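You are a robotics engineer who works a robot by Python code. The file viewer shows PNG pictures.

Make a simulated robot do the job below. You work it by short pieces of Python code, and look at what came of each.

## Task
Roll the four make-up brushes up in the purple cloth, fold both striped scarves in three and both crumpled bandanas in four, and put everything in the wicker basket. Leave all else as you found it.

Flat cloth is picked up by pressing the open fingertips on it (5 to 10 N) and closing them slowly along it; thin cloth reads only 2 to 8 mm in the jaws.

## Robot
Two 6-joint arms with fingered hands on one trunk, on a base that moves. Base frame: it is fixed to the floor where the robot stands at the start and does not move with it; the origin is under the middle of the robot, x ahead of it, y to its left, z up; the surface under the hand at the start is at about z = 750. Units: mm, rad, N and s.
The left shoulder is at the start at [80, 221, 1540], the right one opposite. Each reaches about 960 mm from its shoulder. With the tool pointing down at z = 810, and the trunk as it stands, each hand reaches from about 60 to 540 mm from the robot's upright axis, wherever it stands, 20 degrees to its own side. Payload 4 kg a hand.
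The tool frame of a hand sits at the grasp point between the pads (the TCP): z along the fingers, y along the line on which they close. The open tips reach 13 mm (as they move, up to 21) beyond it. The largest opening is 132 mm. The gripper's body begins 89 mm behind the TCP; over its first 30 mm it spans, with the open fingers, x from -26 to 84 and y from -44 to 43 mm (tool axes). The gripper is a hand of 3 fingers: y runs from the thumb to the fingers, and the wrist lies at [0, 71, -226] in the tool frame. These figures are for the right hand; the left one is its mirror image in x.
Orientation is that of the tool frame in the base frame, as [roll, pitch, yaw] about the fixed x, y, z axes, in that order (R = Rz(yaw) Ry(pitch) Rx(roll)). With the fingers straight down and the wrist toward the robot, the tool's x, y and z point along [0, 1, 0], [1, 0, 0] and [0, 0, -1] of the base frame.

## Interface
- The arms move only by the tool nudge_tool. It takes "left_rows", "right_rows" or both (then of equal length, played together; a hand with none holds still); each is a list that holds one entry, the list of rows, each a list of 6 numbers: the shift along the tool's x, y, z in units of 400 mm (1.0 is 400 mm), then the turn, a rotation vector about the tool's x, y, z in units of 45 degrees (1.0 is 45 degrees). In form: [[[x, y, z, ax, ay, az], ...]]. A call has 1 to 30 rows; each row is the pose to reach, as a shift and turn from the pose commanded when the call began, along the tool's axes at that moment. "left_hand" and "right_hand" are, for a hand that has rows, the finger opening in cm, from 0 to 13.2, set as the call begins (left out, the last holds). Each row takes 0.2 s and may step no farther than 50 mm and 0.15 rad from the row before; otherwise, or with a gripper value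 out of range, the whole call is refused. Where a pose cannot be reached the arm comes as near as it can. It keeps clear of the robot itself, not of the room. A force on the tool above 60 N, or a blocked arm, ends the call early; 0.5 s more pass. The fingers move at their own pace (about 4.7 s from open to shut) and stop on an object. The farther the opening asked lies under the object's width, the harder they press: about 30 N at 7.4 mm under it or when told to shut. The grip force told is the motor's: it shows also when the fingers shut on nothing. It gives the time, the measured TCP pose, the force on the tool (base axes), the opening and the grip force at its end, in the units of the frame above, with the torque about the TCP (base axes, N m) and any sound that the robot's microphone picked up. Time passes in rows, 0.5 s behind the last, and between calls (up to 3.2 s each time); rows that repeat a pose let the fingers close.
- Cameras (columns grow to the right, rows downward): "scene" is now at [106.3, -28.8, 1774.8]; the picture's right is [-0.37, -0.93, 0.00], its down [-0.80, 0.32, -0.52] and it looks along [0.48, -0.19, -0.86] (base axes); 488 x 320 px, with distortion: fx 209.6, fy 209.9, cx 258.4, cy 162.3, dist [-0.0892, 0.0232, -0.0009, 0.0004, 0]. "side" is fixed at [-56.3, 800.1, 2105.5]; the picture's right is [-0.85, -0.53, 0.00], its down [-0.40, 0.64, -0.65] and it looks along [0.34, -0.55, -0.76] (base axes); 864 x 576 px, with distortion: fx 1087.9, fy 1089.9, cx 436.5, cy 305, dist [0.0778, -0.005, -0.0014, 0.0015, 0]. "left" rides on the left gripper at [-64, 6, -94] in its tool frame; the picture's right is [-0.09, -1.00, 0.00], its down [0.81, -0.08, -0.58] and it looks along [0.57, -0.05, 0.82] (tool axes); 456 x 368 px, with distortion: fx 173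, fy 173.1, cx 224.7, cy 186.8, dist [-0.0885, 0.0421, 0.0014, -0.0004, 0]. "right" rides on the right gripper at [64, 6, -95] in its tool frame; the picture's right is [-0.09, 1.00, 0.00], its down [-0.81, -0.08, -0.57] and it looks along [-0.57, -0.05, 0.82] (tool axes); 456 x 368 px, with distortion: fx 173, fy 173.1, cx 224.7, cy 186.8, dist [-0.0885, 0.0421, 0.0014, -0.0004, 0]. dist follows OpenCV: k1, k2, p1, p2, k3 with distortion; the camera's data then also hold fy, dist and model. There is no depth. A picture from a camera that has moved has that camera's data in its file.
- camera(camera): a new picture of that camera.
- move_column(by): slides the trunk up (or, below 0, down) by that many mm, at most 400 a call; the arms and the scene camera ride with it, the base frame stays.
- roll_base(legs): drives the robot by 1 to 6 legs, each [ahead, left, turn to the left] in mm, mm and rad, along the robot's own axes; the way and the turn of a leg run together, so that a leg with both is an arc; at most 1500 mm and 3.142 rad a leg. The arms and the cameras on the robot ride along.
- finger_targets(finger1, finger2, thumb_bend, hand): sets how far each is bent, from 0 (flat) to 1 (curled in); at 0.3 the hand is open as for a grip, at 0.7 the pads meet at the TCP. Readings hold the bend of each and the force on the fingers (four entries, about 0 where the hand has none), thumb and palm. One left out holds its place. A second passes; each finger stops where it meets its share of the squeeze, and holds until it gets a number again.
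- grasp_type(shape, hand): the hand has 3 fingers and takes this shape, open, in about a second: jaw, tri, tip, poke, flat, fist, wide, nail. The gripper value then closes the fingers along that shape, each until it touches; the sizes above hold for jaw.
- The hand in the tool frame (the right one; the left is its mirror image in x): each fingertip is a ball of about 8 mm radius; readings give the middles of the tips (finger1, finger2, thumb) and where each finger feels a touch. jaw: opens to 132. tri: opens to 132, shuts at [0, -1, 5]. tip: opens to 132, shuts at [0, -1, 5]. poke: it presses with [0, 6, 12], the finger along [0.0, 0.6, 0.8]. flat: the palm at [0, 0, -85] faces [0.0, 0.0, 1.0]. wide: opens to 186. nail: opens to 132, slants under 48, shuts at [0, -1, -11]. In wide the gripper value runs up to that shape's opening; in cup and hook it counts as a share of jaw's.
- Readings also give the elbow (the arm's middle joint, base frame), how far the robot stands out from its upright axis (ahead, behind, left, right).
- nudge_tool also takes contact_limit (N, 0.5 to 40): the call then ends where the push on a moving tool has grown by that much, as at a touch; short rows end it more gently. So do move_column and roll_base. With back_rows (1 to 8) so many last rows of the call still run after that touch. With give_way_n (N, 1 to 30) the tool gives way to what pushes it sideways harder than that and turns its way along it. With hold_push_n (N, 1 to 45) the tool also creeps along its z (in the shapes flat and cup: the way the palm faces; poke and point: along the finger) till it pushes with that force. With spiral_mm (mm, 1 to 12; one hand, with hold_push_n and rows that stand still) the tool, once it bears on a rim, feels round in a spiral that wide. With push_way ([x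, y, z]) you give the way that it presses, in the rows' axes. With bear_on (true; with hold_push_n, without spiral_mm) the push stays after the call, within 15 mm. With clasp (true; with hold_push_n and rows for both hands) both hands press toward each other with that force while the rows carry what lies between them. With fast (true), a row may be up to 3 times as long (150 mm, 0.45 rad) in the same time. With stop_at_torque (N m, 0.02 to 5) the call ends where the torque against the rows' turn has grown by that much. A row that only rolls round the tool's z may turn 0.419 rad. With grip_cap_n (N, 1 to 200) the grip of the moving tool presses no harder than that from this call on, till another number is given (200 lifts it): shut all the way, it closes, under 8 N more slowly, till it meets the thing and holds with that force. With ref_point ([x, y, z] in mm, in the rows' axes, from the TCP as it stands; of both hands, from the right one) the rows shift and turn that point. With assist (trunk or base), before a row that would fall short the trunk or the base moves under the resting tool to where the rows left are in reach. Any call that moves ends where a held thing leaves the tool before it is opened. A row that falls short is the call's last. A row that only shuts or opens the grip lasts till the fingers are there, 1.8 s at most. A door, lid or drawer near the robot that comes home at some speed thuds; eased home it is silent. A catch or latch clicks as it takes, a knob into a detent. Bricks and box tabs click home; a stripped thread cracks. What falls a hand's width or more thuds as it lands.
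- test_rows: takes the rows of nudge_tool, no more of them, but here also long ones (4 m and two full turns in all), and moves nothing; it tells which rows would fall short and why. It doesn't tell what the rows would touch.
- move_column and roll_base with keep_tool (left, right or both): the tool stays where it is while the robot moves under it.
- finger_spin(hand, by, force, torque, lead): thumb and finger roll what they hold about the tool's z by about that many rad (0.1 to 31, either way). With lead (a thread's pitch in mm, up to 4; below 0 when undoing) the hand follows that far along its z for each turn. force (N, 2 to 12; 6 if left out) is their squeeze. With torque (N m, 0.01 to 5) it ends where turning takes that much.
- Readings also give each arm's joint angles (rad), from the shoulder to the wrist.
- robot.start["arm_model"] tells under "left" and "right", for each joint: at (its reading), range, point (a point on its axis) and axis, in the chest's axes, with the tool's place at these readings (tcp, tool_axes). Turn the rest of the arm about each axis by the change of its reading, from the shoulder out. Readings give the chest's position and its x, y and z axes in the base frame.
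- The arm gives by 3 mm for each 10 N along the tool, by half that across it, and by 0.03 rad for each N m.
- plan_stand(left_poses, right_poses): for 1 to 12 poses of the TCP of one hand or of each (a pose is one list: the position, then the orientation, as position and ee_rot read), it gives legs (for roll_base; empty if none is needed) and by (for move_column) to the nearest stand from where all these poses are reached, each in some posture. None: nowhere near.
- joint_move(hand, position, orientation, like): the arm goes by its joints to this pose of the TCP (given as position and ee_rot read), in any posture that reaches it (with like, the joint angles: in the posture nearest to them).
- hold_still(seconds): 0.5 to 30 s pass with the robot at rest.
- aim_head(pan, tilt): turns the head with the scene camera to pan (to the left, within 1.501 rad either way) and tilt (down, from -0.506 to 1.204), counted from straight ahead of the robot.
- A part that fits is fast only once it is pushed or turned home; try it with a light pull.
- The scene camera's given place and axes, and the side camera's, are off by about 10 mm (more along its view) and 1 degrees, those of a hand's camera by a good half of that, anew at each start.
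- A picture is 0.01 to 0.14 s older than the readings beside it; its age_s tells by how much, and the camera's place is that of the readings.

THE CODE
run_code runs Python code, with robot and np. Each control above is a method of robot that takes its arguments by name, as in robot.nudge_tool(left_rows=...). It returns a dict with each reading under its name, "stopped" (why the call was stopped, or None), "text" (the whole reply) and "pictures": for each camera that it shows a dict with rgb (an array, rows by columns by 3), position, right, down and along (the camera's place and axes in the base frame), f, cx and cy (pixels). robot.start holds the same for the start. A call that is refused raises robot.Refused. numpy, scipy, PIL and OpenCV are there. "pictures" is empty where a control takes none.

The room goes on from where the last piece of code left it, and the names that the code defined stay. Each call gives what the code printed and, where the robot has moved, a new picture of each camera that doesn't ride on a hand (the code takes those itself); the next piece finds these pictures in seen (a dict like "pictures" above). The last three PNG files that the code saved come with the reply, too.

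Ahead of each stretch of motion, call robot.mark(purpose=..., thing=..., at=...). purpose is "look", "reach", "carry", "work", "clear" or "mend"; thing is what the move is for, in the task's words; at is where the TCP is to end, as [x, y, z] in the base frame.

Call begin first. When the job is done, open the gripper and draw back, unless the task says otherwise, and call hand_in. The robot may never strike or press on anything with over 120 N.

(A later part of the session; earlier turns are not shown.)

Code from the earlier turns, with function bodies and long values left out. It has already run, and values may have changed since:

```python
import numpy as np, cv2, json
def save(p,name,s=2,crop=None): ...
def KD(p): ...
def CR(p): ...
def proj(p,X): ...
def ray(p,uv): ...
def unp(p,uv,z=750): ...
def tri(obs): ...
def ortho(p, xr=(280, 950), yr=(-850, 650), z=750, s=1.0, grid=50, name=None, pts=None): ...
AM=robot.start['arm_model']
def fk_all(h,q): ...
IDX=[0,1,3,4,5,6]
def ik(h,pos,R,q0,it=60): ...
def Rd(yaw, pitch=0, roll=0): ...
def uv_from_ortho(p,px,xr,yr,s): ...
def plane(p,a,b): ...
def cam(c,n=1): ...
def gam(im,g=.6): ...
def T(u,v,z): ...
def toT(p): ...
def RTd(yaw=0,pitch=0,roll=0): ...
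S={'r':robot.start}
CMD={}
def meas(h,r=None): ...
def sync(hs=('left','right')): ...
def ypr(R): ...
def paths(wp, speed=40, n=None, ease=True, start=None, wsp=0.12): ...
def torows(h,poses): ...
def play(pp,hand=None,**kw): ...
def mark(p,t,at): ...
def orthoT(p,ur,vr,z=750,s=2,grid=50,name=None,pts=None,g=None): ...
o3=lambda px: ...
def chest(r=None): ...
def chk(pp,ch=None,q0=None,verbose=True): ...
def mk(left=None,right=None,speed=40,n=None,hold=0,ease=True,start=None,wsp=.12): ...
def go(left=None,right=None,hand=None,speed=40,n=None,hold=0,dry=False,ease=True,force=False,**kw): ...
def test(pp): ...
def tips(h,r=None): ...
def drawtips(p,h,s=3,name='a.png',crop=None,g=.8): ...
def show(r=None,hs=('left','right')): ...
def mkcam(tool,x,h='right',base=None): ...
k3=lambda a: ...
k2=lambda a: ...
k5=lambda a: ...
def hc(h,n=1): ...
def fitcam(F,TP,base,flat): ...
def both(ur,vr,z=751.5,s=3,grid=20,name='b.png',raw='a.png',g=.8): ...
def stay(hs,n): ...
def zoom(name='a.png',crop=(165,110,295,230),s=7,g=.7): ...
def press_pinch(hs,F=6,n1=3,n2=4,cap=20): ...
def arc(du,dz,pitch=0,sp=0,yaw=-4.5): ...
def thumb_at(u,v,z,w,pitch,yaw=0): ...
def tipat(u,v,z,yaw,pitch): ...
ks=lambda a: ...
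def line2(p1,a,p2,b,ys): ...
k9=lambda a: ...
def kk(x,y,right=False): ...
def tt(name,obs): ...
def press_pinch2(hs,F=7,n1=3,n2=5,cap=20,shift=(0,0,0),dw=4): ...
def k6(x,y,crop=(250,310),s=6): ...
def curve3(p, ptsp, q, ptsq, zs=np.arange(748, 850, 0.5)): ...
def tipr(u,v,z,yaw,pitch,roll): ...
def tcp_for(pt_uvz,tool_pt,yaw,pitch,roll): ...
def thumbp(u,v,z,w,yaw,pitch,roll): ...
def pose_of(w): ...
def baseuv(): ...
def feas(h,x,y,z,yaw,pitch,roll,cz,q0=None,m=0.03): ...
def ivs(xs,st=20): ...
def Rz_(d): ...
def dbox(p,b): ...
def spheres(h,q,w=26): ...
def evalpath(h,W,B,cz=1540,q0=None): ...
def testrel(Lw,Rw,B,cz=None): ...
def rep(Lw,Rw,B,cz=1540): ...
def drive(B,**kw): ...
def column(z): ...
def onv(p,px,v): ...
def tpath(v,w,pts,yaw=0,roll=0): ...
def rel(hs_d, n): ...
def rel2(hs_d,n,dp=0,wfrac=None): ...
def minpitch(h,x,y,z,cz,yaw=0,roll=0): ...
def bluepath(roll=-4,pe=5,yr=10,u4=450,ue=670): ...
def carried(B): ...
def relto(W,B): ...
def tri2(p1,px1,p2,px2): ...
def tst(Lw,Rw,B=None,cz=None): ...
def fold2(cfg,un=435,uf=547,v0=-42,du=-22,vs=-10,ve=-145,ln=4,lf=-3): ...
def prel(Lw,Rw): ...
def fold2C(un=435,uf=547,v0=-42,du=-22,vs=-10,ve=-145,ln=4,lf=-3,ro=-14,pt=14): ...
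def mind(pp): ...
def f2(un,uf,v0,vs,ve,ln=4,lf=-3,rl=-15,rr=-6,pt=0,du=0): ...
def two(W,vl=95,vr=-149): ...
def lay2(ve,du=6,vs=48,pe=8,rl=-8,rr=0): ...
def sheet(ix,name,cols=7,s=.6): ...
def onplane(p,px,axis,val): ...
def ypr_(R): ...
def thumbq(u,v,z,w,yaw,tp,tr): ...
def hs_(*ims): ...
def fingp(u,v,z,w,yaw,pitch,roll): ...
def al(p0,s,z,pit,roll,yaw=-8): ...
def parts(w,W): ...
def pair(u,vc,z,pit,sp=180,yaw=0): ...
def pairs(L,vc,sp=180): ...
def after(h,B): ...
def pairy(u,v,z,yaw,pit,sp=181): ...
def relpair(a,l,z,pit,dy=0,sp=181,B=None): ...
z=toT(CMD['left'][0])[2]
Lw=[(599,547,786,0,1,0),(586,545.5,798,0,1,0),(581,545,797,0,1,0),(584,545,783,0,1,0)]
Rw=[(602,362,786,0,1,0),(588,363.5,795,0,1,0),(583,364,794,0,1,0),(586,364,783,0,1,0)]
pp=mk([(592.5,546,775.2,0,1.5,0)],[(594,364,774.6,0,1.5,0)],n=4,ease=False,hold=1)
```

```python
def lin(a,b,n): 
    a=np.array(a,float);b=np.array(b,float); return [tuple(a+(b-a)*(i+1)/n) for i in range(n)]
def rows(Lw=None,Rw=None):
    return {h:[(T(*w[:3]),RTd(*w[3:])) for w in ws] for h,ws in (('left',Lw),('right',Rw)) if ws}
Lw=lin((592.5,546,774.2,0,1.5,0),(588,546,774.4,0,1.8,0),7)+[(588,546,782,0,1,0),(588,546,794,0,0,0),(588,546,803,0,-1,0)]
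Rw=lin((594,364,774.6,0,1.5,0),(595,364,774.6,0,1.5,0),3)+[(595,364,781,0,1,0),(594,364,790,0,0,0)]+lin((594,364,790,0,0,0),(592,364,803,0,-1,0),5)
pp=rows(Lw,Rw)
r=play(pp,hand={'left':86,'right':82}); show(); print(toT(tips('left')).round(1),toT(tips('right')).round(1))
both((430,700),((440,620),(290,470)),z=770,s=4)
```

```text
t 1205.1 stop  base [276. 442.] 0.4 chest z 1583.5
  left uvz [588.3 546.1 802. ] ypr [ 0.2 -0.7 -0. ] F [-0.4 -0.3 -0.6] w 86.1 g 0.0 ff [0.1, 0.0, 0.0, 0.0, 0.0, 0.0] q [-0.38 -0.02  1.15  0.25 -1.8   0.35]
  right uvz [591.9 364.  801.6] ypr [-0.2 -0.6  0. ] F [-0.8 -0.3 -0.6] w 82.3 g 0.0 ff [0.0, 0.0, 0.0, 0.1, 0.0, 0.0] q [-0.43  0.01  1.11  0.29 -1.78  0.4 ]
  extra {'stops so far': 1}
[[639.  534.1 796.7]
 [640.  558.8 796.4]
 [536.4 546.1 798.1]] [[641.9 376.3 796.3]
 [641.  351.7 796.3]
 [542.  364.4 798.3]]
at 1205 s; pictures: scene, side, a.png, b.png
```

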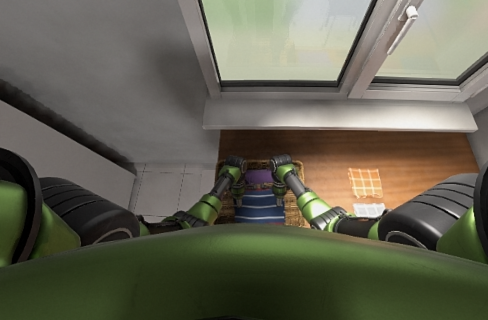

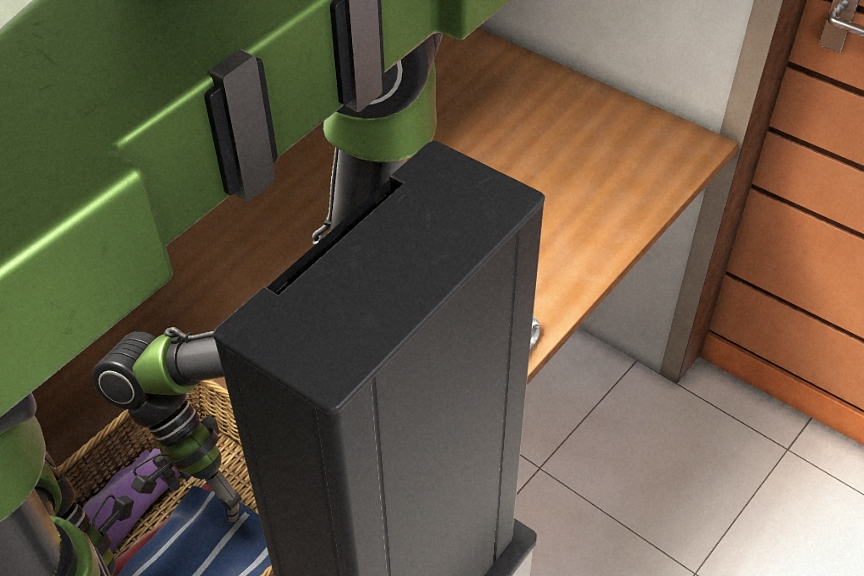

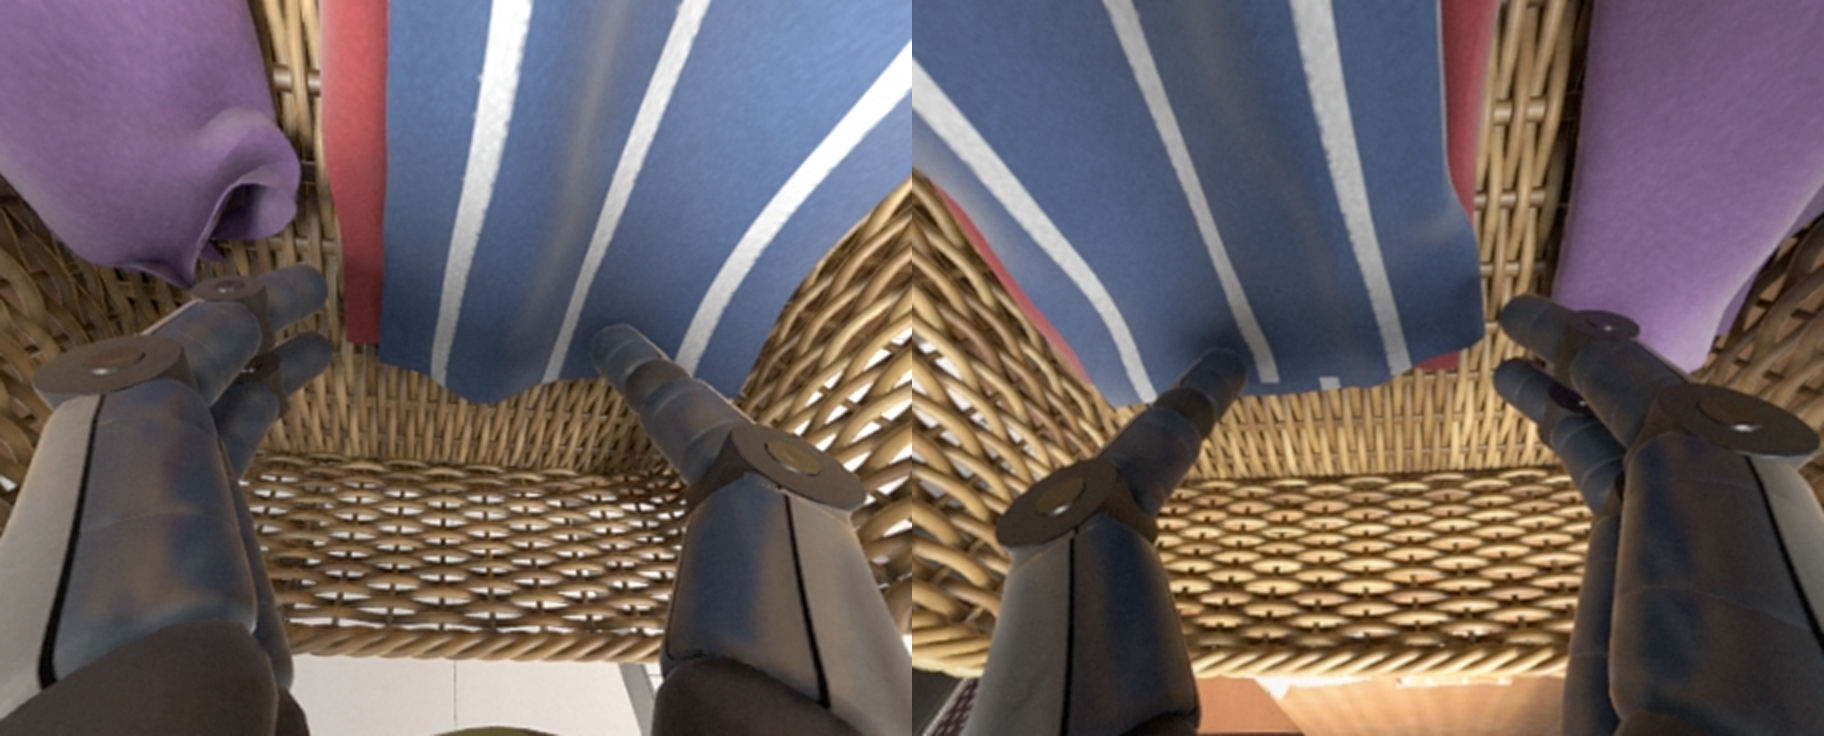

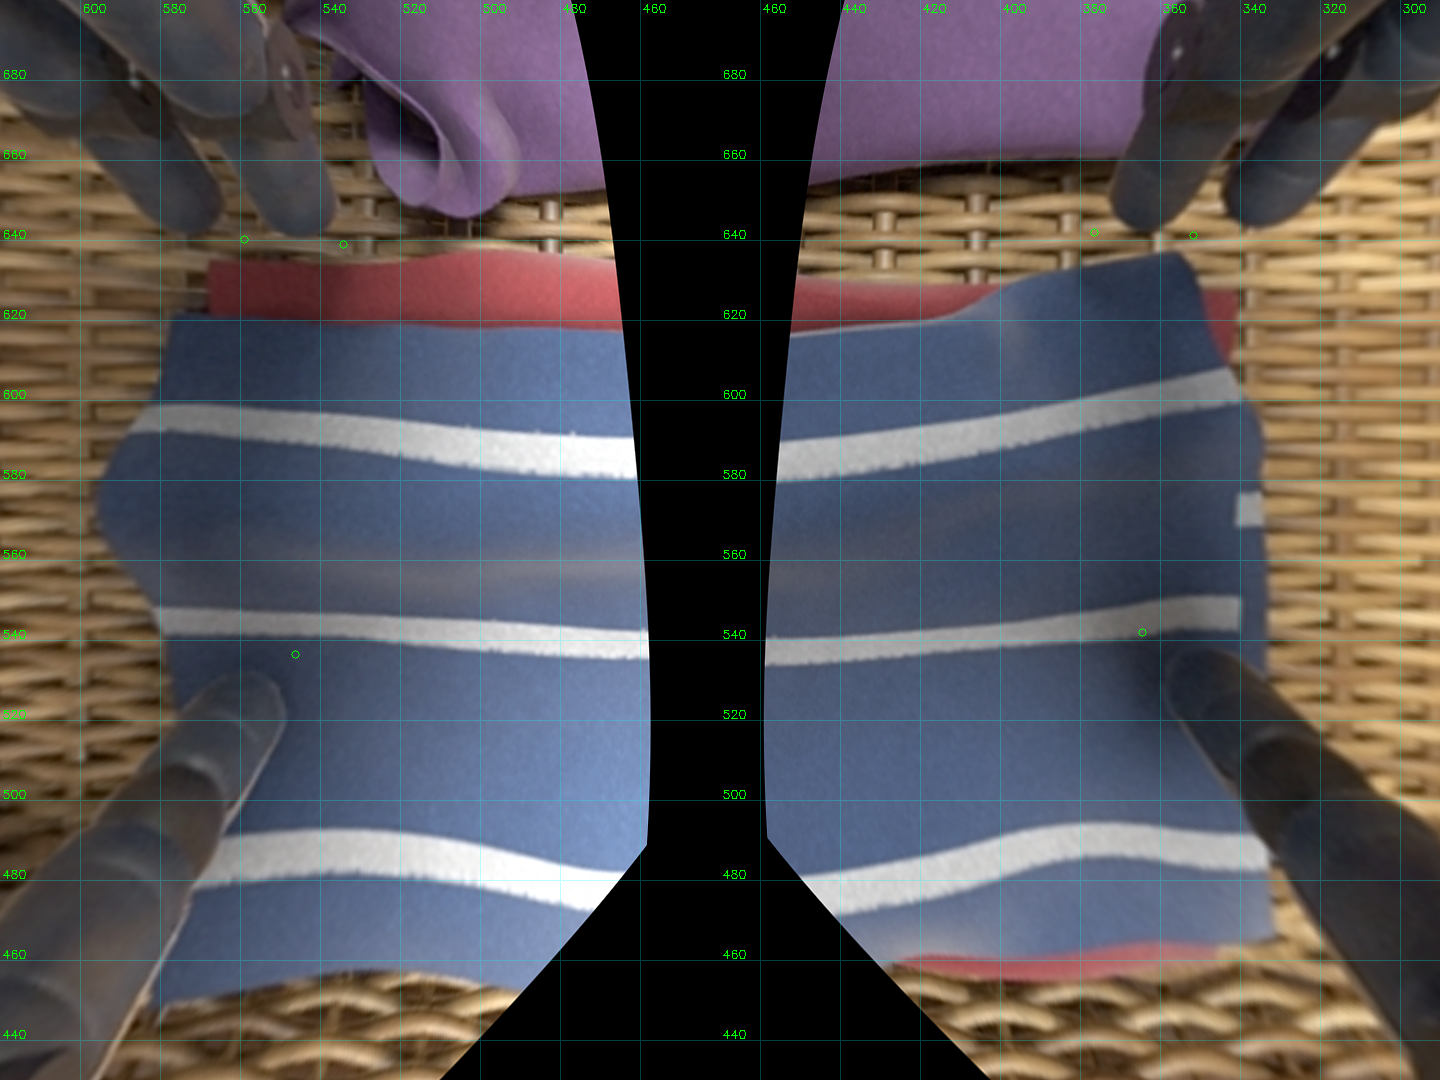

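```python
print(np.round(AM['left']['range'],2).tolist(), np.round(AM['right']['range'],2).tolist(), IDX)
p=cam('scene',4); orthoT(p,(340,800),(-260,40),755,2.5,20,'b.png')
```

```text
[[-1.87, 1.87], [-1.15, 2.16], [0.0, 0.0], [0.03, 2.57], [-2.86, 2.86], [-2.01, 2.01], [-3.0, 3.0]] [[-1.87, 1.87], [-1.15, 2.16], [0.0, 0.0], [0.03, 2.57], [-2.86, 2.86], [-2.01, 2.01], [-3.0, 3.0]] [0, 1, 3, 4, 5, 6]
at 1205 s; pictures: b.png
```

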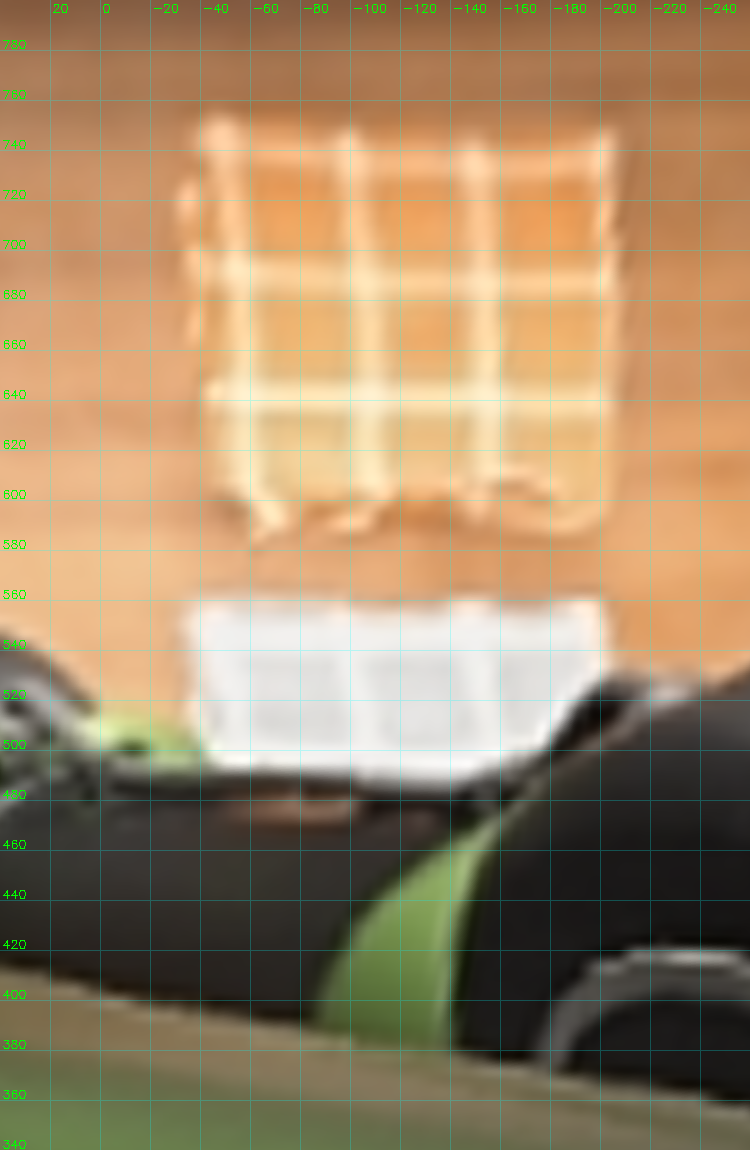

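```python
def solve(h,w,B,cz,q0=None):
    Rb=Rz_(B[2]); o=np.array([B[0],B[1],cz]); sg=1 if h=='left' else -1
    pos=Rb.T@(np.array(w[:3],float)-o); R=Rb.T@Rd(w[3],w[4],w[5])
    if q0 is None:
        # seed wrist roll from yaw
        q0=np.array([-0.4,0.0,0,1.2,0.25,-1.7,0.4-np.radians(w[3]-B[2])*SG6])
        q0[6]=np.clip(q0[6],-2.95,2.95)
    q,e,r_=ik(h,pos,R,q0,it=60); rg=np.array(AM[h]['range'])
    return q,(e<0.5 and r_<0.005),np.minimum(q-rg[:,0],rg[:,1]-q)[IDX].min()
def armdist(ql,qr,w=10):
    A=spheres('left',ql,w);Bq=spheres('right',qr,w)
    return min((np.linalg.norm(a[1]-b[1])-a[2]-b[2],a[0],b[0]) for a in A for b in Bq)
# sign of last joint vs yaw
SG6=0
for h in ('left','right'):
    q,ok,m=solve(h,(300,90 if h=='left' else -90,800,0,0,0),(0,0,0),1584); q2,ok2,m2=solve(h,(300,90 if h=='left' else -90,800,20,0,0),(0,0,0),1584,q); print(h,q.round(2),q2.round(2))
```

```text
left [-0.42 -0.02  0.    1.13  0.27 -1.77  0.38] [-0.35 -0.05  0.    1.17  0.43 -1.68  0.63]
right [-0.42 -0.02  0.    1.14  0.27 -1.77  0.38] [-0.49  0.    0.    1.11  0.09 -1.81  0.13]
at 1205 s; pictures: none, as the robot has not moved
```

```python
def solve(h,w,B,cz,q0=None):
    Rb=Rz_(B[2]); o=np.array([B[0],B[1],cz]); sg=1 if h=='left' else -1
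    pos=Rb.T@(np.array(w[:3],float)-o); R=Rb.T@Rd(w[3],w[4],w[5]); rg=np.array(AM[h]['range'])
    if q0 is None:
        q=np.array([-0.4,0.0,0,1.2,0.25,-1.7,0.4])
        n=max(1,int(abs(w[3]-B[2])/30))
        for k in range(1,n+1):
            q,e,r_=ik(h,pos,Rb.T@Rd(B[2]+(w[3]-B[2])*k/n,w[4],w[5]),q,it=25)
    else: q=q0
    q,e,r_=ik(h,pos,R,q,it=60)
    return q,(e<0.5 and r_<0.005),np.minimum(q-rg[:,0],rg[:,1]-q)[IDX].min()
def chk(L,R,B=(0,0,0),cz=1584):
    ql,ol,ml=solve('left',L,B,cz);qr,orr,mr=solve('right',R,B,cz); d=armdist(ql,qr)
    return f"{int(ol)}{int(orr)} mg {ml:.2f} {mr:.2f} d {d[0]:.0f} {d[1]}-{d[2]} qL {ql[IDX].round(1)} qR {qr[IDX].round(1)}"
print('reverse')
for a,z,pit,cz in [(200,765,0,1540),(300,765,0,1540),(400,765,0,1540),(300,765,0,1584),(200,790,0,1584),(300,790,0,1584),(300,880,0,1584),(300,880,10,1584),(300,975,10,1584),(300,975,20,1584),(400,975,15,1584)]:
    print(a,z,pit,cz,chk((a,55,z,-180,pit,-3),(a,-55,z,180,pit,3),cz=cz))
print('C')
for a,l,z,pl,pr,rl,rr in [(220,130,790,4,-3,0,0),(220,130,900,10,0,-16,-7),(220,130,975,20,10,-16,-7),(260,130,975,25,15,-16,-7),(260,0,975,25,15,0,0),(260,0,790,4,-3,0,0),(260,60,790,4,-3,0,0)]:
    print(a,l,z,chk((a-48,l,z,-90,pl,rl),(a+48,l,z,-90,pr,rr)))
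```

```text
reverse
200 765 0 1540 11 mg 0.62 0.63 d 10 wr-wr qL [-1.2 -0.4  1.5 -0.8 -1.  -1.4] qR [-1.2 -0.4  1.5 -0.8 -1.  -1.4]
300 765 0 1540 11 mg 0.85 0.85 d 10 wr-wr qL [-0.8 -0.3  1.4 -0.7 -0.7 -1.9] qR [-0.8 -0.3  1.4 -0.7 -0.7 -1.9]
400 765 0 1540 11 mg 0.81 0.81 d 10 wr-wr qL [-0.5 -0.1  1.3 -0.6 -0.6 -2.2] qR [-0.5 -0.1  1.3 -0.6 -0.6 -2.2]
300 765 0 1584 11 mg 0.93 0.92 d 10 wr-wr qL [-0.8 -0.2  1.2 -0.9 -0.6 -1.7] qR [-0.8 -0.2  1.2 -0.9 -0.6 -1.7]
200 790 0 1584 11 mg 0.62 0.63 d 10 wr-wr qL [-1.2 -0.4  1.4 -0.8 -0.9 -1.4] qR [-1.2 -0.4  1.4 -0.8 -0.9 -1.4]
300 790 0 1584 11 mg 0.88 0.88 d 10 wr-wr qL [-0.8 -0.3  1.3 -0.8 -0.7 -1.8] qR [-0.8 -0.3  1.3 -0.8 -0.7 -1.8]
300 880 0 1584 11 mg 0.77 0.76 d 10 wr-wr qL [-0.8 -0.4  1.7 -0.6 -0.9 -2. ] qR [-0.8 -0.4  1.7 -0.6 -0.9 -2.1]
300 880 10 1584 11 mg 0.72 0.72 d 8 wr-wr qL [-0.9 -0.4  1.7 -0.9 -0.9 -1.7] qR [-0.9 -0.4  1.7 -0.9 -0.9 -1.7]
300 975 10 1584 11 mg 0.54 0.54 d 8 wr-wr qL [-0.9 -0.5  2.  -0.8 -1.  -1.9] qR [-0.9 -0.5  2.  -0.8 -1.  -2. ]
300 975 20 1584 11 mg 0.58 0.58 d 6 wr-wr qL [-1.1 -0.5  2.  -1.  -1.1 -1.7] qR [-1.1 -0.5  2.  -1.  -1.1 -1.7]
400 975 15 1584 11 mg 0.67 0.67 d 7 wr-wr qL [-0.7 -0.3  1.9 -0.7 -0.8 -2.2] qR [-0.7 -0.3  1.9 -0.7 -0.8 -2.2]
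C
220 130 790 11 mg 0.34 0.92 d -0 wr-wr qL [-1.1 -0.4  1.4 -0.3 -1.7 -0.4] qR [-0.9  0.1  1.   0.8 -0.6  2. ]
220 130 900 11 mg 0.42 0.54 d 16 wr-wr qL [-1.  -0.7  2.  -0.3 -1.6 -0.4] qR [-1.  -0.   1.5  0.4 -1.   2.5]
220 130 975 11 mg 0.20 0.42 d 14 wr-wr qL [-1.4 -0.8  2.2 -0.3 -1.8 -0. ] qR [-1.1 -0.1  1.8  0.1 -1.1  2.6]
260 130 975 11 mg 0.29 0.51 d 13 wr-wr qL [-1.2 -0.7  2.2 -0.5 -1.7 -0.2] qR [-1.1 -0.1  1.7  0.1 -1.   2.5]
260 0 975 01 mg 0.00 0.57 d -21 wr-fa2 qL [-1.4 -0.2  1.8 -0.5 -2.  -0.2] qR [-0.7 -0.4  2.   0.4 -1.   2.1]
260 0 790 11 mg 0.29 1.05 d -26 wr-fa2 qL [-1.2 -0.   1.1 -0.3 -1.7 -0.3] qR [-0.6 -0.1  1.2  0.8 -0.9  1.7]
260 60 790 11 mg 0.31 1.05 d -12 wr-fa2 qL [-1.1 -0.2  1.2 -0.3 -1.7 -0.4] qR [-0.7 -0.   1.1  0.8 -0.8  1.8]
at 1205 s; pictures: none, as the robot has not moved
```

```python
def pathchk(pp,verbose=True):
    r=S['r']; o=np.array(r['chest position']); A=np.array(r['chest axes']).T
    q={h:np.array(r[h+'_joint angles']) for h in ('left','right')}; out=[]
    n=len(next(iter(pp.values())))
    for i in range(n):
        mg=[];ok=True
        for h in ('left','right'):
            if h in pp:
                p,R=pp[h][i]; q[h],e,r_=ik(h,A.T@(p-o),A.T@R,q[h],it=40); ok&=(e<1 and r_<.01)
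            rg=np.array(AM[h]['range']); mg.append(np.minimum(q[h]-rg[:,0],rg[:,1]-q[h])[IDX].min())
        out.append((ok,min(mg),armdist(q['left'],q['right'],44)[0],abs(q['left'][5]),abs(q['right'][5])))
    out=np.array(out,float)
    if verbose: print('ok',int(out[:,0].min()),'mg',out[:,1].min().round(2),'d',out[:,2].round().astype(int).tolist(),'q5min',out[:,3:].min().round(2))
    return out
Lw=[(588,556,850,-12,3,0),(588,585,890,-50,6,0),(585,600,905,-90,6,0)]
Rw=[(590,345,850,12,3,0),(588,305,890,50,6,0),(585,284,905,90,6,0)]
pp1=mk(Lw,Rw,speed=30,wsp=.135); r=test(pp1); pathchk(pp1)
Lw2=[(565,575,885,-130,4,-2),(530,520,840,-168,1,-2.5),(508,499,800,-180,0,-2.5)]
Rw2=[(565,309,885,130,4,2),(530,364,840,168,1,2.5),(508,385,800,180,0,2.5)]
ppall=mk(Lw+Lw2,Rw+Rw2,speed=30,wsp=.135); r=test(ppall); pathchk(ppall); print(mind(ppall))
```

```text
test 14 rows: ['every row is in reach']
ok 1 mg 0.0 d [6, 21, 37, 53, 51, 49, 48, 47, 45, 45, 45, 47, 49, 51] q5min 1.74
test 26 rows: ['left hand would fall short: row 26 (row 26: the arm would meet the other arm; short by 12.0 mm and 5.882 rad; another posture of the arm reaches the last pose; with assist the robot looks for a place from which the rows are in reach)', 'right hand would fall short: row 26 (row 26: the arm would meet the other arm; short by 12.0 mm and 5.777 rad; another posture of the arm reaches the last pose; with assist the robot looks for a place from which the rows are in reach)']
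ok 1 mg 0.0 d [6, 21, 38, 52, 51, 49, 48, 47, 46, 47, 48, 50, 51, 53, 53, 52, 50, 49, 49, 46, 40, 33, 26, 19, 13, 10] q5min 0.86
[ 20  35  52  71  92 113 135 142 143 146 149 151 152 151 148 143 137 132
 128 120 110  99  88  78  61  51]
at 1205 s; pictures: scene, side
```

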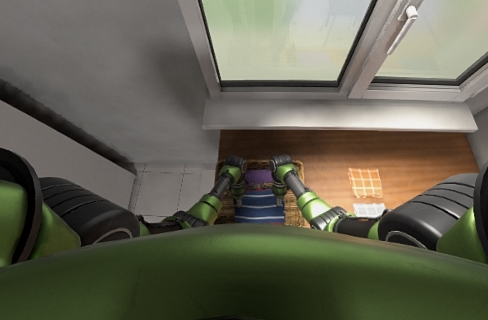

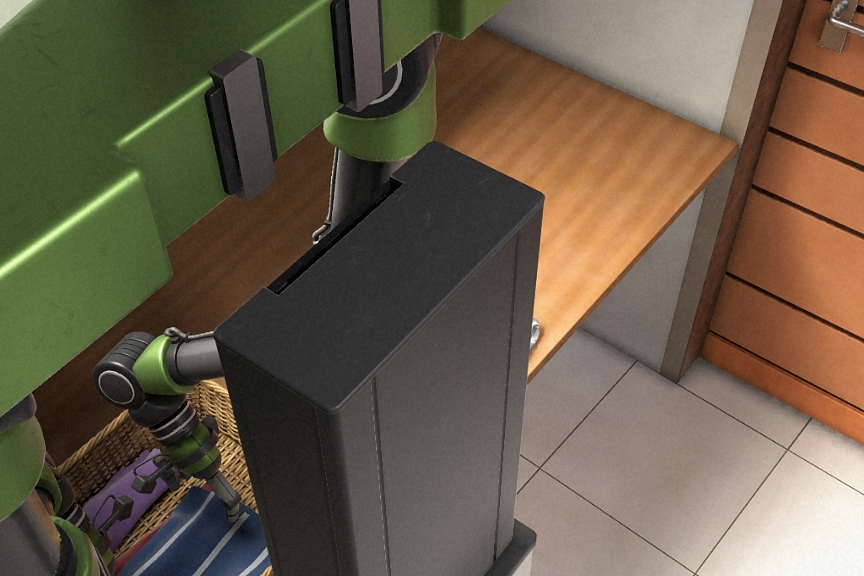

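```python
import io,contextlib
def qtest(pp):
    with contextlib.redirect_stdout(io.StringIO()): r=test(pp)
    return [l[:110] for l in r['text'].split('\n') if 'short' in l or 'every' in l]
def rev(u,vc,z,pit=0,sp=116,ro=3,ov=3):
    return (u,vc+sp/2,z,-180-ov,pit,-ro),(u,vc-sp/2,z,180+ov,pit,ro)
pre_L=[(588,556,850,-12,9,0),(588,585,890,-50,12,0),(585,600,905,-90,10,0),(565,575,885,-130,4,-2),(530,525,860,-170,1,-3)]
pre_R=[(590,345,850,12,9,0),(588,305,890,50,12,0),(585,284,905,90,10,0),(565,309,885,130,4,2),(530,359,860,170,1,3)]
for sp,ro,ov in [(114,3.5,0),(114,4.5,0),(116,3,3),(116,3,6),(114,2,8)]:
    for nm,seq in [('grey',[(508,442,800,0),(508,442,790,0)]),('orange',[(600,442,830,0),(698,442,795,0)]),('high',[(560,442,900,10),(540,442,985,20),(490,442,890,20),(590,442,795,20)])]:
        W=[rev(*s,sp=sp,ro=ro,ov=ov) for s in seq]
        pp=mk(pre_L+[w[0] for w in W],pre_R+[w[1] for w in W],speed=45,wsp=.145,ease=False)
        if len(pp['left'])>30:
            idx=np.unique(np.r_[np.linspace(0,len(pp['left'])-1,30).round().astype(int)]); pp={h:[pp[h][i] for i in idx] for h in pp}
        o=pathchk(pp,False)
        print(sp,ro,ov,nm,qtest(pp),o[-1,2].round(),o[:,2][5:].min().round(),o[:,1].min().round(2))
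```

```text
114 3.5 0 grey ['left hand would fall short: row 23 (row 23: the arm would meet the other arm; short by 44.0 mm and 5.707 rad; ', 'right hand would fall short: row 23 (row 23: the arm would meet the other arm; short by 44.0 mm and 5.707 rad;'] 18.0 18.0 0.08
114 3.5 0 orange ['left hand would fall short: row 24, 25, 26 (row 24: joint 6 at its end (1 is at the shoulder); short by 4.0 mm', 'right hand would fall short: row 24, 25, 26 (row 24: joint 6 at its end (1 is at the shoulder); short by 4.0 m'] 18.0 18.0 0.08
114 3.5 0 high ['every row is in reach'] 13.0 13.0 0.08
114 4.5 0 grey ['left hand would fall short: row 23 (row 23: the arm would meet the other arm; short by 44.0 mm and 5.725 rad; ', 'right hand would fall short: row 23 (row 23: the arm would meet the other arm; short by 44.0 mm and 5.707 rad;'] 25.0 25.0 0.08
114 4.5 0 orange ['left hand would fall short: row 24, 25, 26 (row 24: the arm would meet the other arm; short by 43.0 mm and 5.7', 'right hand would fall short: row 24, 25, 26 (row 24: the arm would meet the other arm; short by 43.0 mm and 5.'] 25.0 23.0 0.08
114 4.5 0 high ['every row is in reach'] 20.0 20.0 0.08
116 3 3 grey ['left hand would fall short: row 23 (row 23: the arm would meet the other arm; short by 44.0 mm and 5.725 rad; ', 'right hand would fall short: row 23 (row 23: the arm would meet the other arm; short by 43.0 mm and 5.69 rad; '] 23.0 23.0 0.08
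116 3 3 orange ['left hand would fall short: row 24, 25, 26 (row 24: the arm would meet the other arm; short by 43.0 mm and 5.7', 'right hand would fall short: row 24, 25, 26 (row 24: the arm would meet the other arm; short by 43.0 mm and 5.'] 23.0 22.0 0.08
116 3 3 high ['left hand would fall short: row 22, 23, 24, 25, 26, 27, 28, 29, 30 (row 22: the arm would meet the other arm; ', 'right hand would fall short: row 22, 23, 24, 25, 26, 27, 28, 29, 30 (row 22: the arm would meet the other arm;'] 19.0 18.0 0.08
116 3 6 grey ['left hand would fall short: row 24 (row 24: the arm would meet the other arm; short by 37.0 mm and 5.707 rad; ', 'right hand would fall short: row 24 (row 24: the arm would meet the other arm; short by 37.0 mm and 5.69 rad; '] 30.0 28.0 0.08
116 3 6 orange ['left hand would fall short: row 23, 24, 25, 26 (row 23: joint 6 at its end (1 is at the shoulder); short by 4.', 'right hand would fall short: row 23, 24, 25, 26 (row 23: joint 6 at its end (1 is at the shoulder); short by 4'] 30.0 27.0 0.08
116 3 6 high ['left hand would fall short: row 22, 23, 24, 25, 26, 27, 28, 29, 30 (row 22: joint 5 at its end (1 is at the sh', 'right hand would fall short: row 22, 23, 24, 25, 26, 27, 28, 29, 30 (row 22: joint 6 at its end (1 is at the s'] 27.0 23.0 0.08
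114 2 8 grey ['left hand would fall short: row 23, 24 (row 23: the arm would meet the other arm; short by 30.0 mm and 5.62 ra', 'right hand would fall short: row 23, 24 (row 23: the arm would meet the other arm; short by 30.0 mm and 5.603 '] 26.0 24.0 0.08
114 2 8 orange ['left hand would fall short: row 23, 24, 25, 26 (row 23: the arm would meet the other arm; short by 38.0 mm and', 'right hand would fall short: row 23, 24, 25, 26 (row 23: the arm would meet the other arm; short by 38.0 mm an'] 26.0 23.0 0.08
114 2 8 high ['left hand would fall short: row 22, 23, 24, 25, 26, 27, 28, 29, 30 (row 22: the arm would meet the other arm; ', 'right hand would fall short: row 22, 23, 24, 25, 26, 27, 28, 29, 30 (row 22: the arm would meet the other arm;'] 23.0 19.0 0.08
at 1205 s; pictures: scene, side
```

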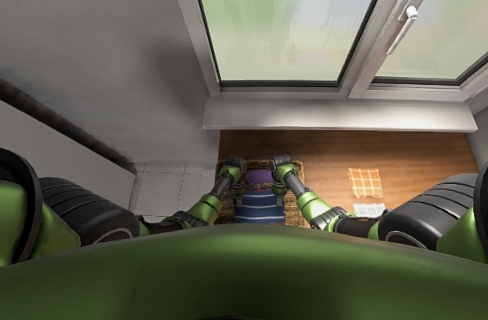

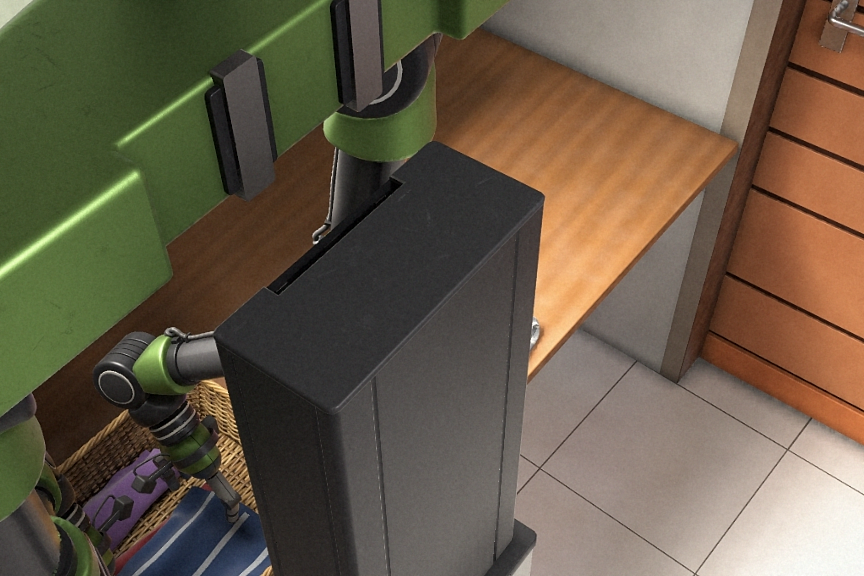

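```python
_torows=torows
def torows(h,poses):
    R=_torows(h,poses); rr=np.array(R[0],float); prev=np.zeros(3)
    for i in range(len(rr)):
        r=rr[i,3:]*np.pi/4; n=np.linalg.norm(r)
        if n>1e-6:
            alt=r*(1-2*np.pi/n)
            if np.linalg.norm(alt-prev)<np.linalg.norm(r-prev): r=alt
        prev=r; rr[i,3:]=r/(np.pi/4)
    return [rr.tolist()]
for sp,ro,ov in [(114,2.5,0),(114,3.5,0),(116,2.5,3),(114,2,6)]:
    for nm,seq in [('grey',[(508,442,800,0),(508,442,790,0)]),('orange',[(600,442,830,0),(698,442,795,0)]),('high',[(560,442,900,10),(540,442,985,20),(490,442,890,20),(590,442,795,20)])]:
        W=[rev(*s,sp=sp,ro=ro,ov=ov) for s in seq]
        pp=mk(pre_L+[w[0] for w in W],pre_R+[w[1] for w in W],speed=45,wsp=.145,ease=False)
        if len(pp['left'])>30:
            idx=np.unique(np.r_[np.linspace(0,len(pp['left'])-1,30).round().astype(int)]); pp={h:[pp[h][i] for i in idx] for h in pp}
        o=pathchk(pp,False)
        print(sp,ro,ov,nm,qtest(pp),o[-1,2].round(),o[:,2][5:].min().round(),o[:,1].min().round(2))
```

```text
114 2.5 0 grey ['every row is in reach'] 10.0 10.0 0.08
114 2.5 0 orange ['every row is in reach'] 10.0 10.0 0.08
114 2.5 0 high ['every row is in reach'] 6.0 6.0 0.08
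114 3.5 0 grey ['every row is in reach'] 18.0 18.0 0.08
114 3.5 0 orange ['every row is in reach'] 18.0 18.0 0.08
114 3.5 0 high ['every row is in reach'] 13.0 13.0 0.08
116 2.5 3 grey ['every row is in reach'] 19.0 19.0 0.08
116 2.5 3 orange ['every row is in reach'] 19.0 19.0 0.08
116 2.5 3 high ['every row is in reach'] 16.0 15.0 0.08
114 2 6 grey ['every row is in reach'] 21.0 21.0 0.08
114 2 6 orange ['every row is in reach'] 21.0 20.0 0.08
114 2 6 high ['every row is in reach'] 18.0 16.0 0.08
at 1205 s; pictures: scene, side
```

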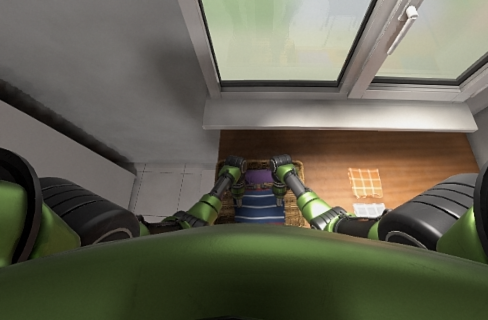

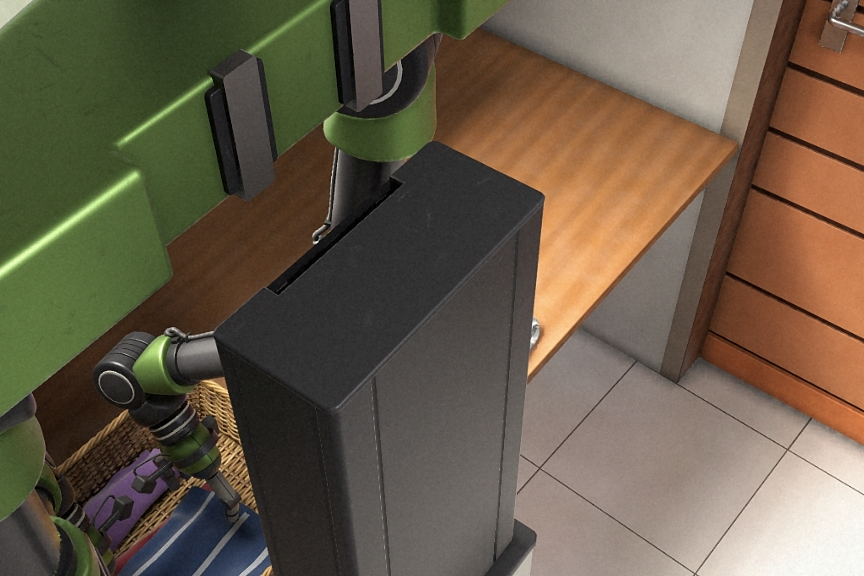

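```python
mark('clear','blue striped scarf',(585,442,905))
pp=mk(pre_L[:3],pre_R[:3],speed=30,wsp=.135); r=test(pp); pathchk(pp)
if 'every row' in r['text']:
    play(pp,hand={'left':44,'right':44}); show()
    both((420,760),((280,660),(250,630)),z=772,s=2.2)
    mark('reach','grey bandana',(508,-110,771))
    r=drive((276,-110,0.3)); show()
    p=cam('side',4); save(p,'c.png',2,(0,176,600,576))
```

```text
test 14 rows: ['every row is in reach']
ok 1 mg 0.08 d [5, 17, 32, 50, 50, 49, 48, 47, 46, 46, 47, 48, 50, 51] q5min 1.7
t 1208.4 stop  base [276. 442.] 0.4 chest z 1583.5
  left uvz [584.  600.  904.1] ypr [-89.8  10.   -0.3] F [-1.  -0.5  0.2] w 43.5 g 0.0 ff [0.0, 0.1, 0.0, 0.1, 0.0, 0.0] q [-0.63 -0.37  1.78 -0.65 -1.71 -0.87]
  right uvz [583.9 283.7 904.1] ypr [89.9 10.4 -0.1] F [-0.2 -0.1  0.9] w 44.1 g 0.0 ff [0.1, 0.0, 0.0, 0.0, 0.1, 0.1] q [-0.62 -0.39  1.78 -0.65 -1.7  -0.86]
  extra {'stops so far': 1}
t 1211.9 stop  base [ 277. -109.] 0.3 chest z 1583.5
  left uvz [581.1  47.4 903.1] ypr [-90.   10.   -0.3] F [-1.1 -0.8  0.5] w 43.5 g 0.1 ff [0.0, 0.1, 0.1, 0.1, 0.0, 0.0] q [-0.63 -0.37  1.78 -0.64 -1.71 -0.87]
  right uvz [ 580.4 -268.5  904.1] ypr [89.7 10.5 -0.3] F [-0.2 -0.4  1.1] w 44.1 g 0.0 ff [0.0, 0.0, 0.0, 0.1, 0.1, 0.0] q [-0.62 -0.39  1.78 -0.65 -1.7  -0.86]
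  extra {'stops so far': 1}
at 1212 s; pictures: scene, side, a.png, b.png, c.png
```

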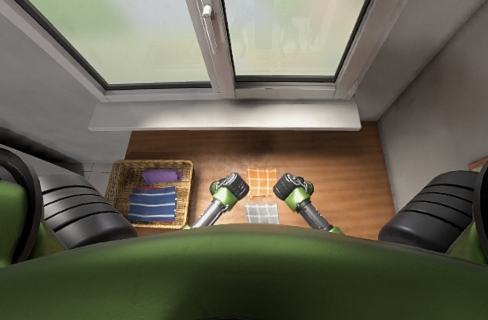

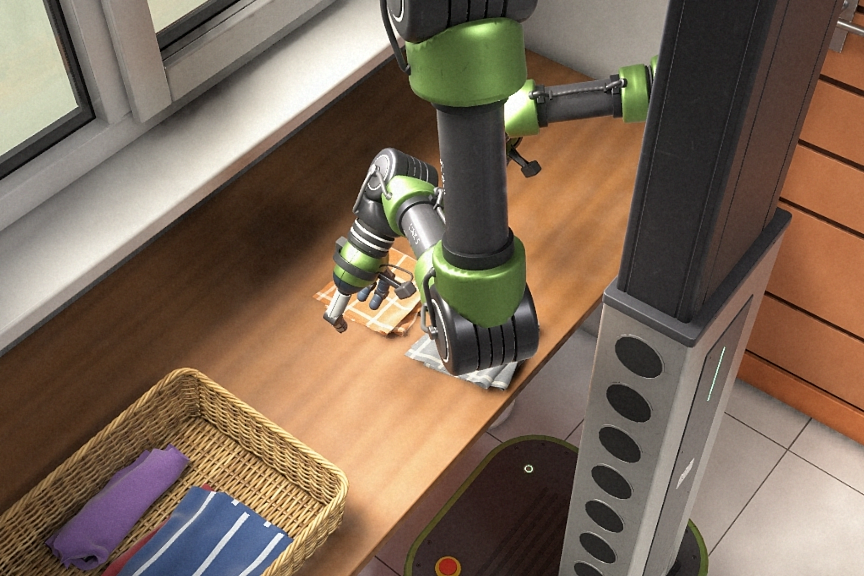

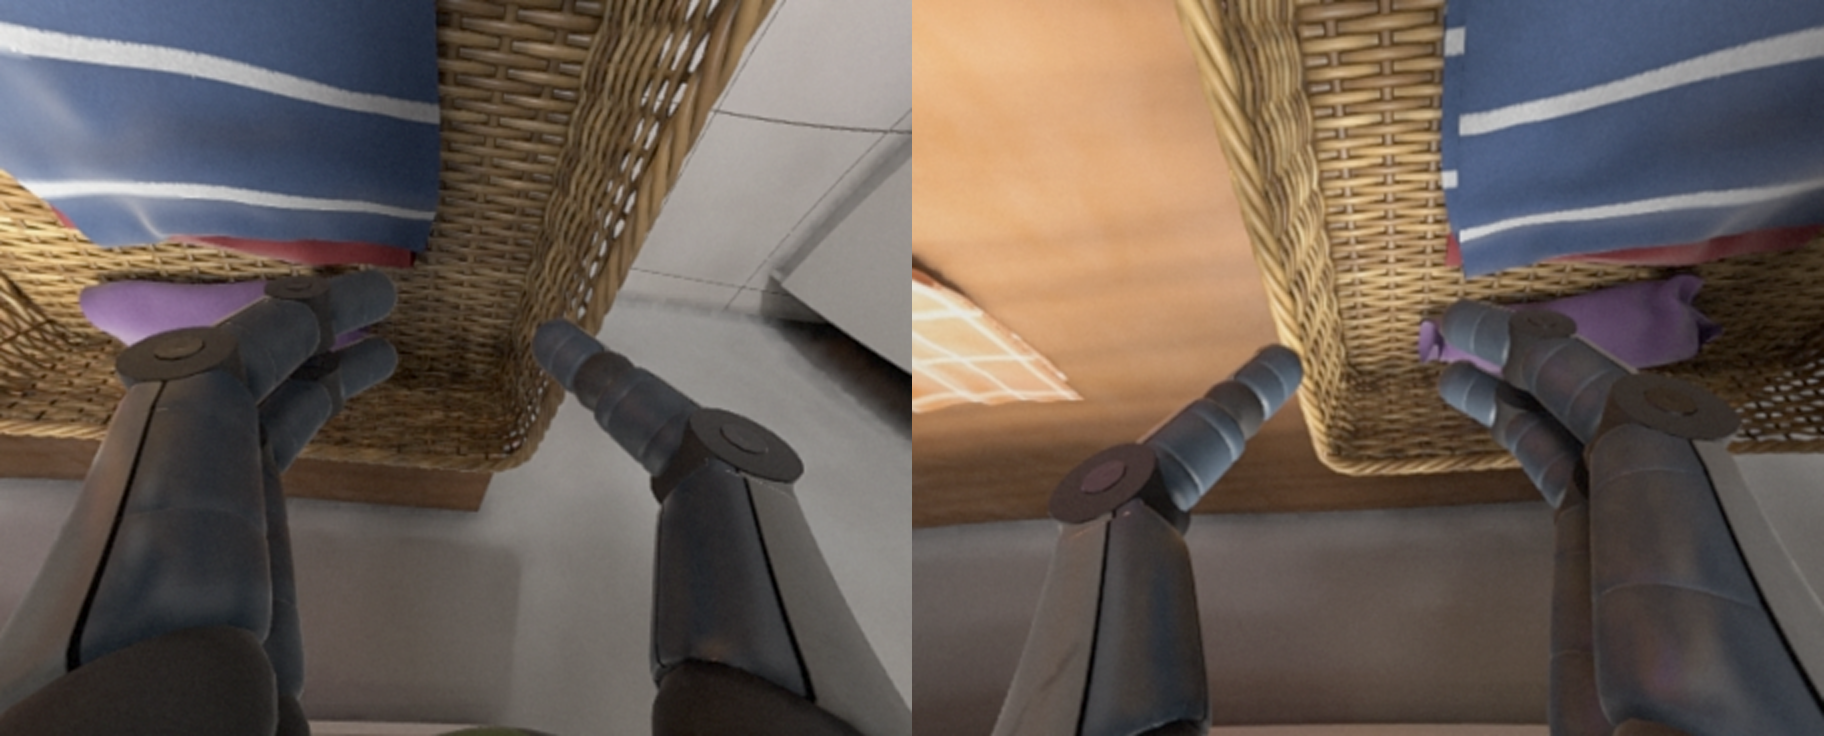

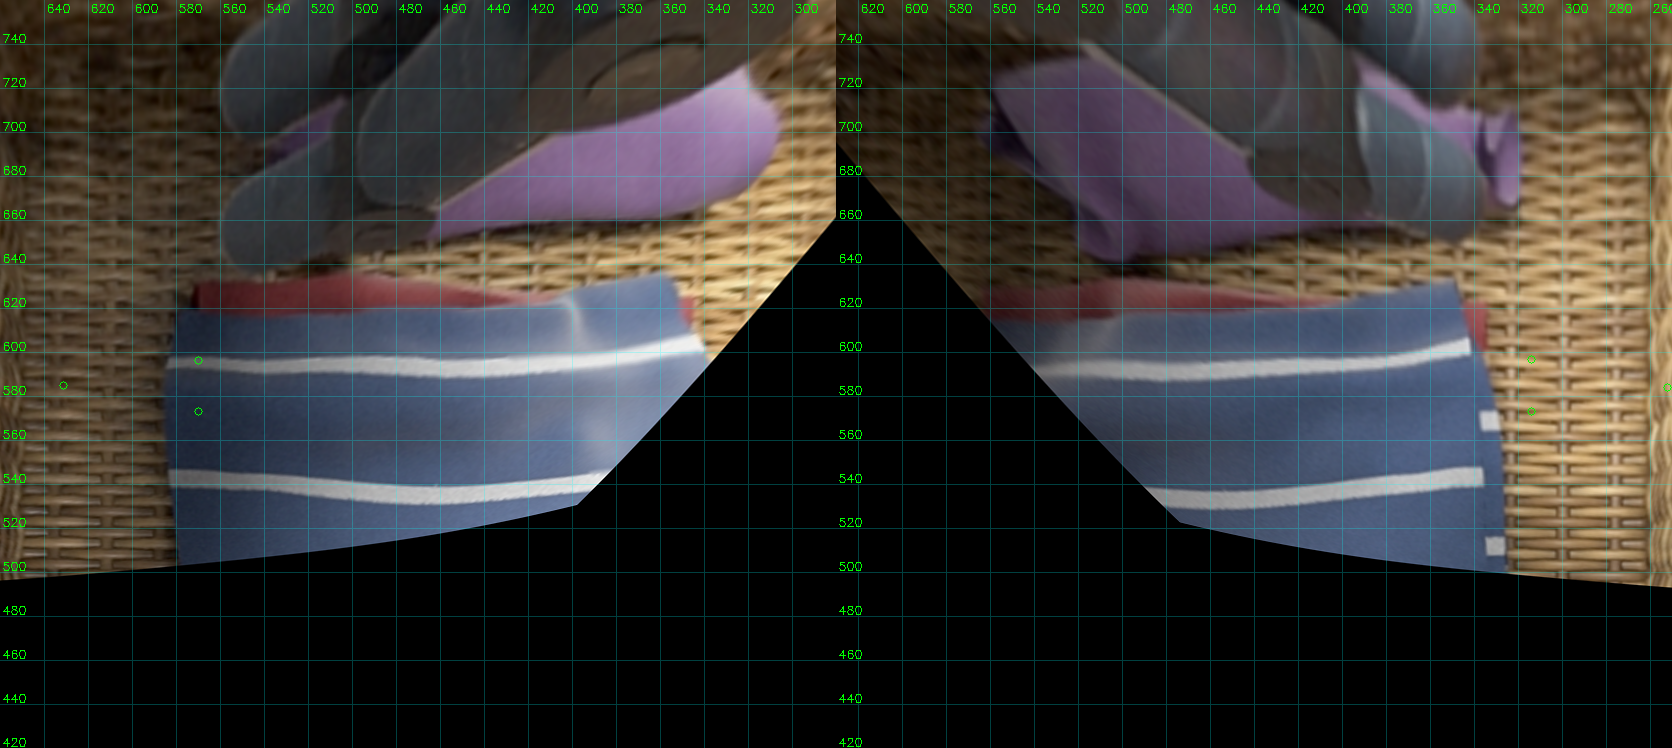

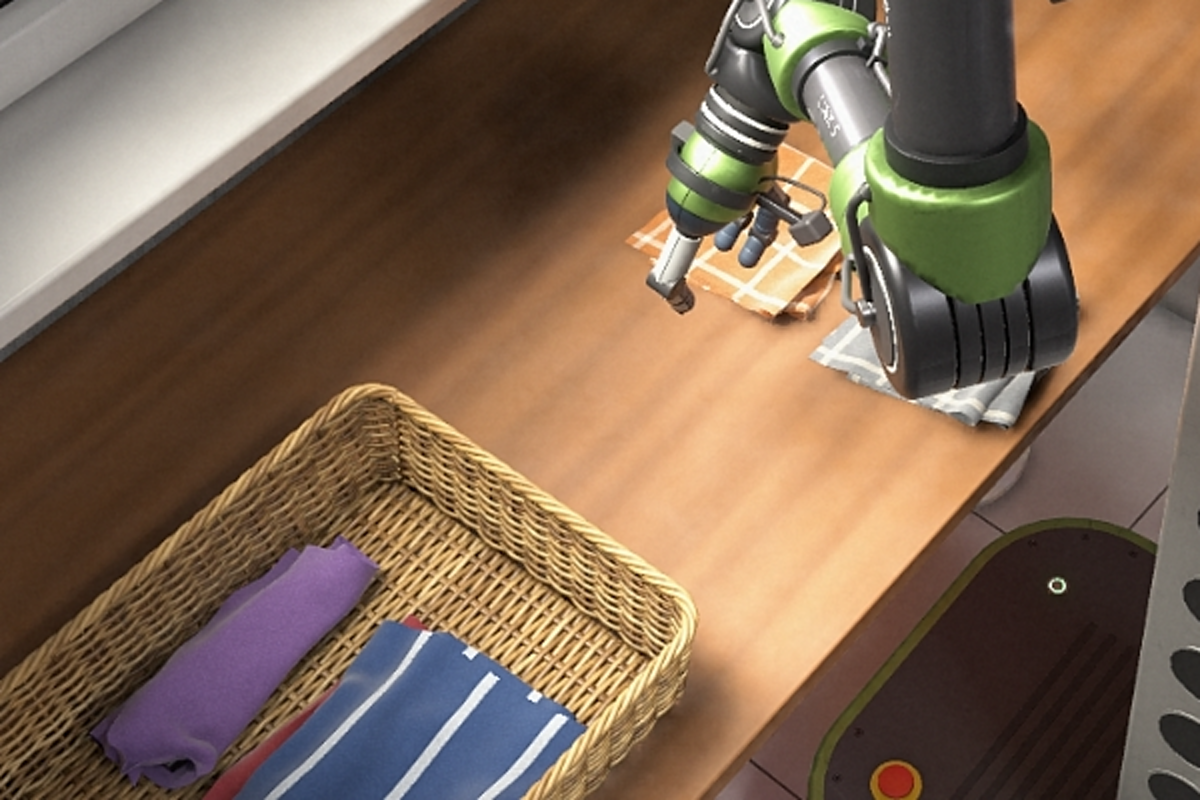

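```python
p=cam('side',6); save(p,'c.png',7,(440,360,580,470))
print(onplane(p,(505,415),2,0),onplane(p,(505,415),2,300),onplane(p,(505,415),2,700))
p=cam('scene',6); orthoT(p,(340,800),(-260,40),755,2.5,20,'b.png')
both(None,None)
```

```text
[ 635. -478.    0.] [ 525. -297.  300.] [379. -56. 700.]
at 1212 s; pictures: c.png, b.png, a.png
```

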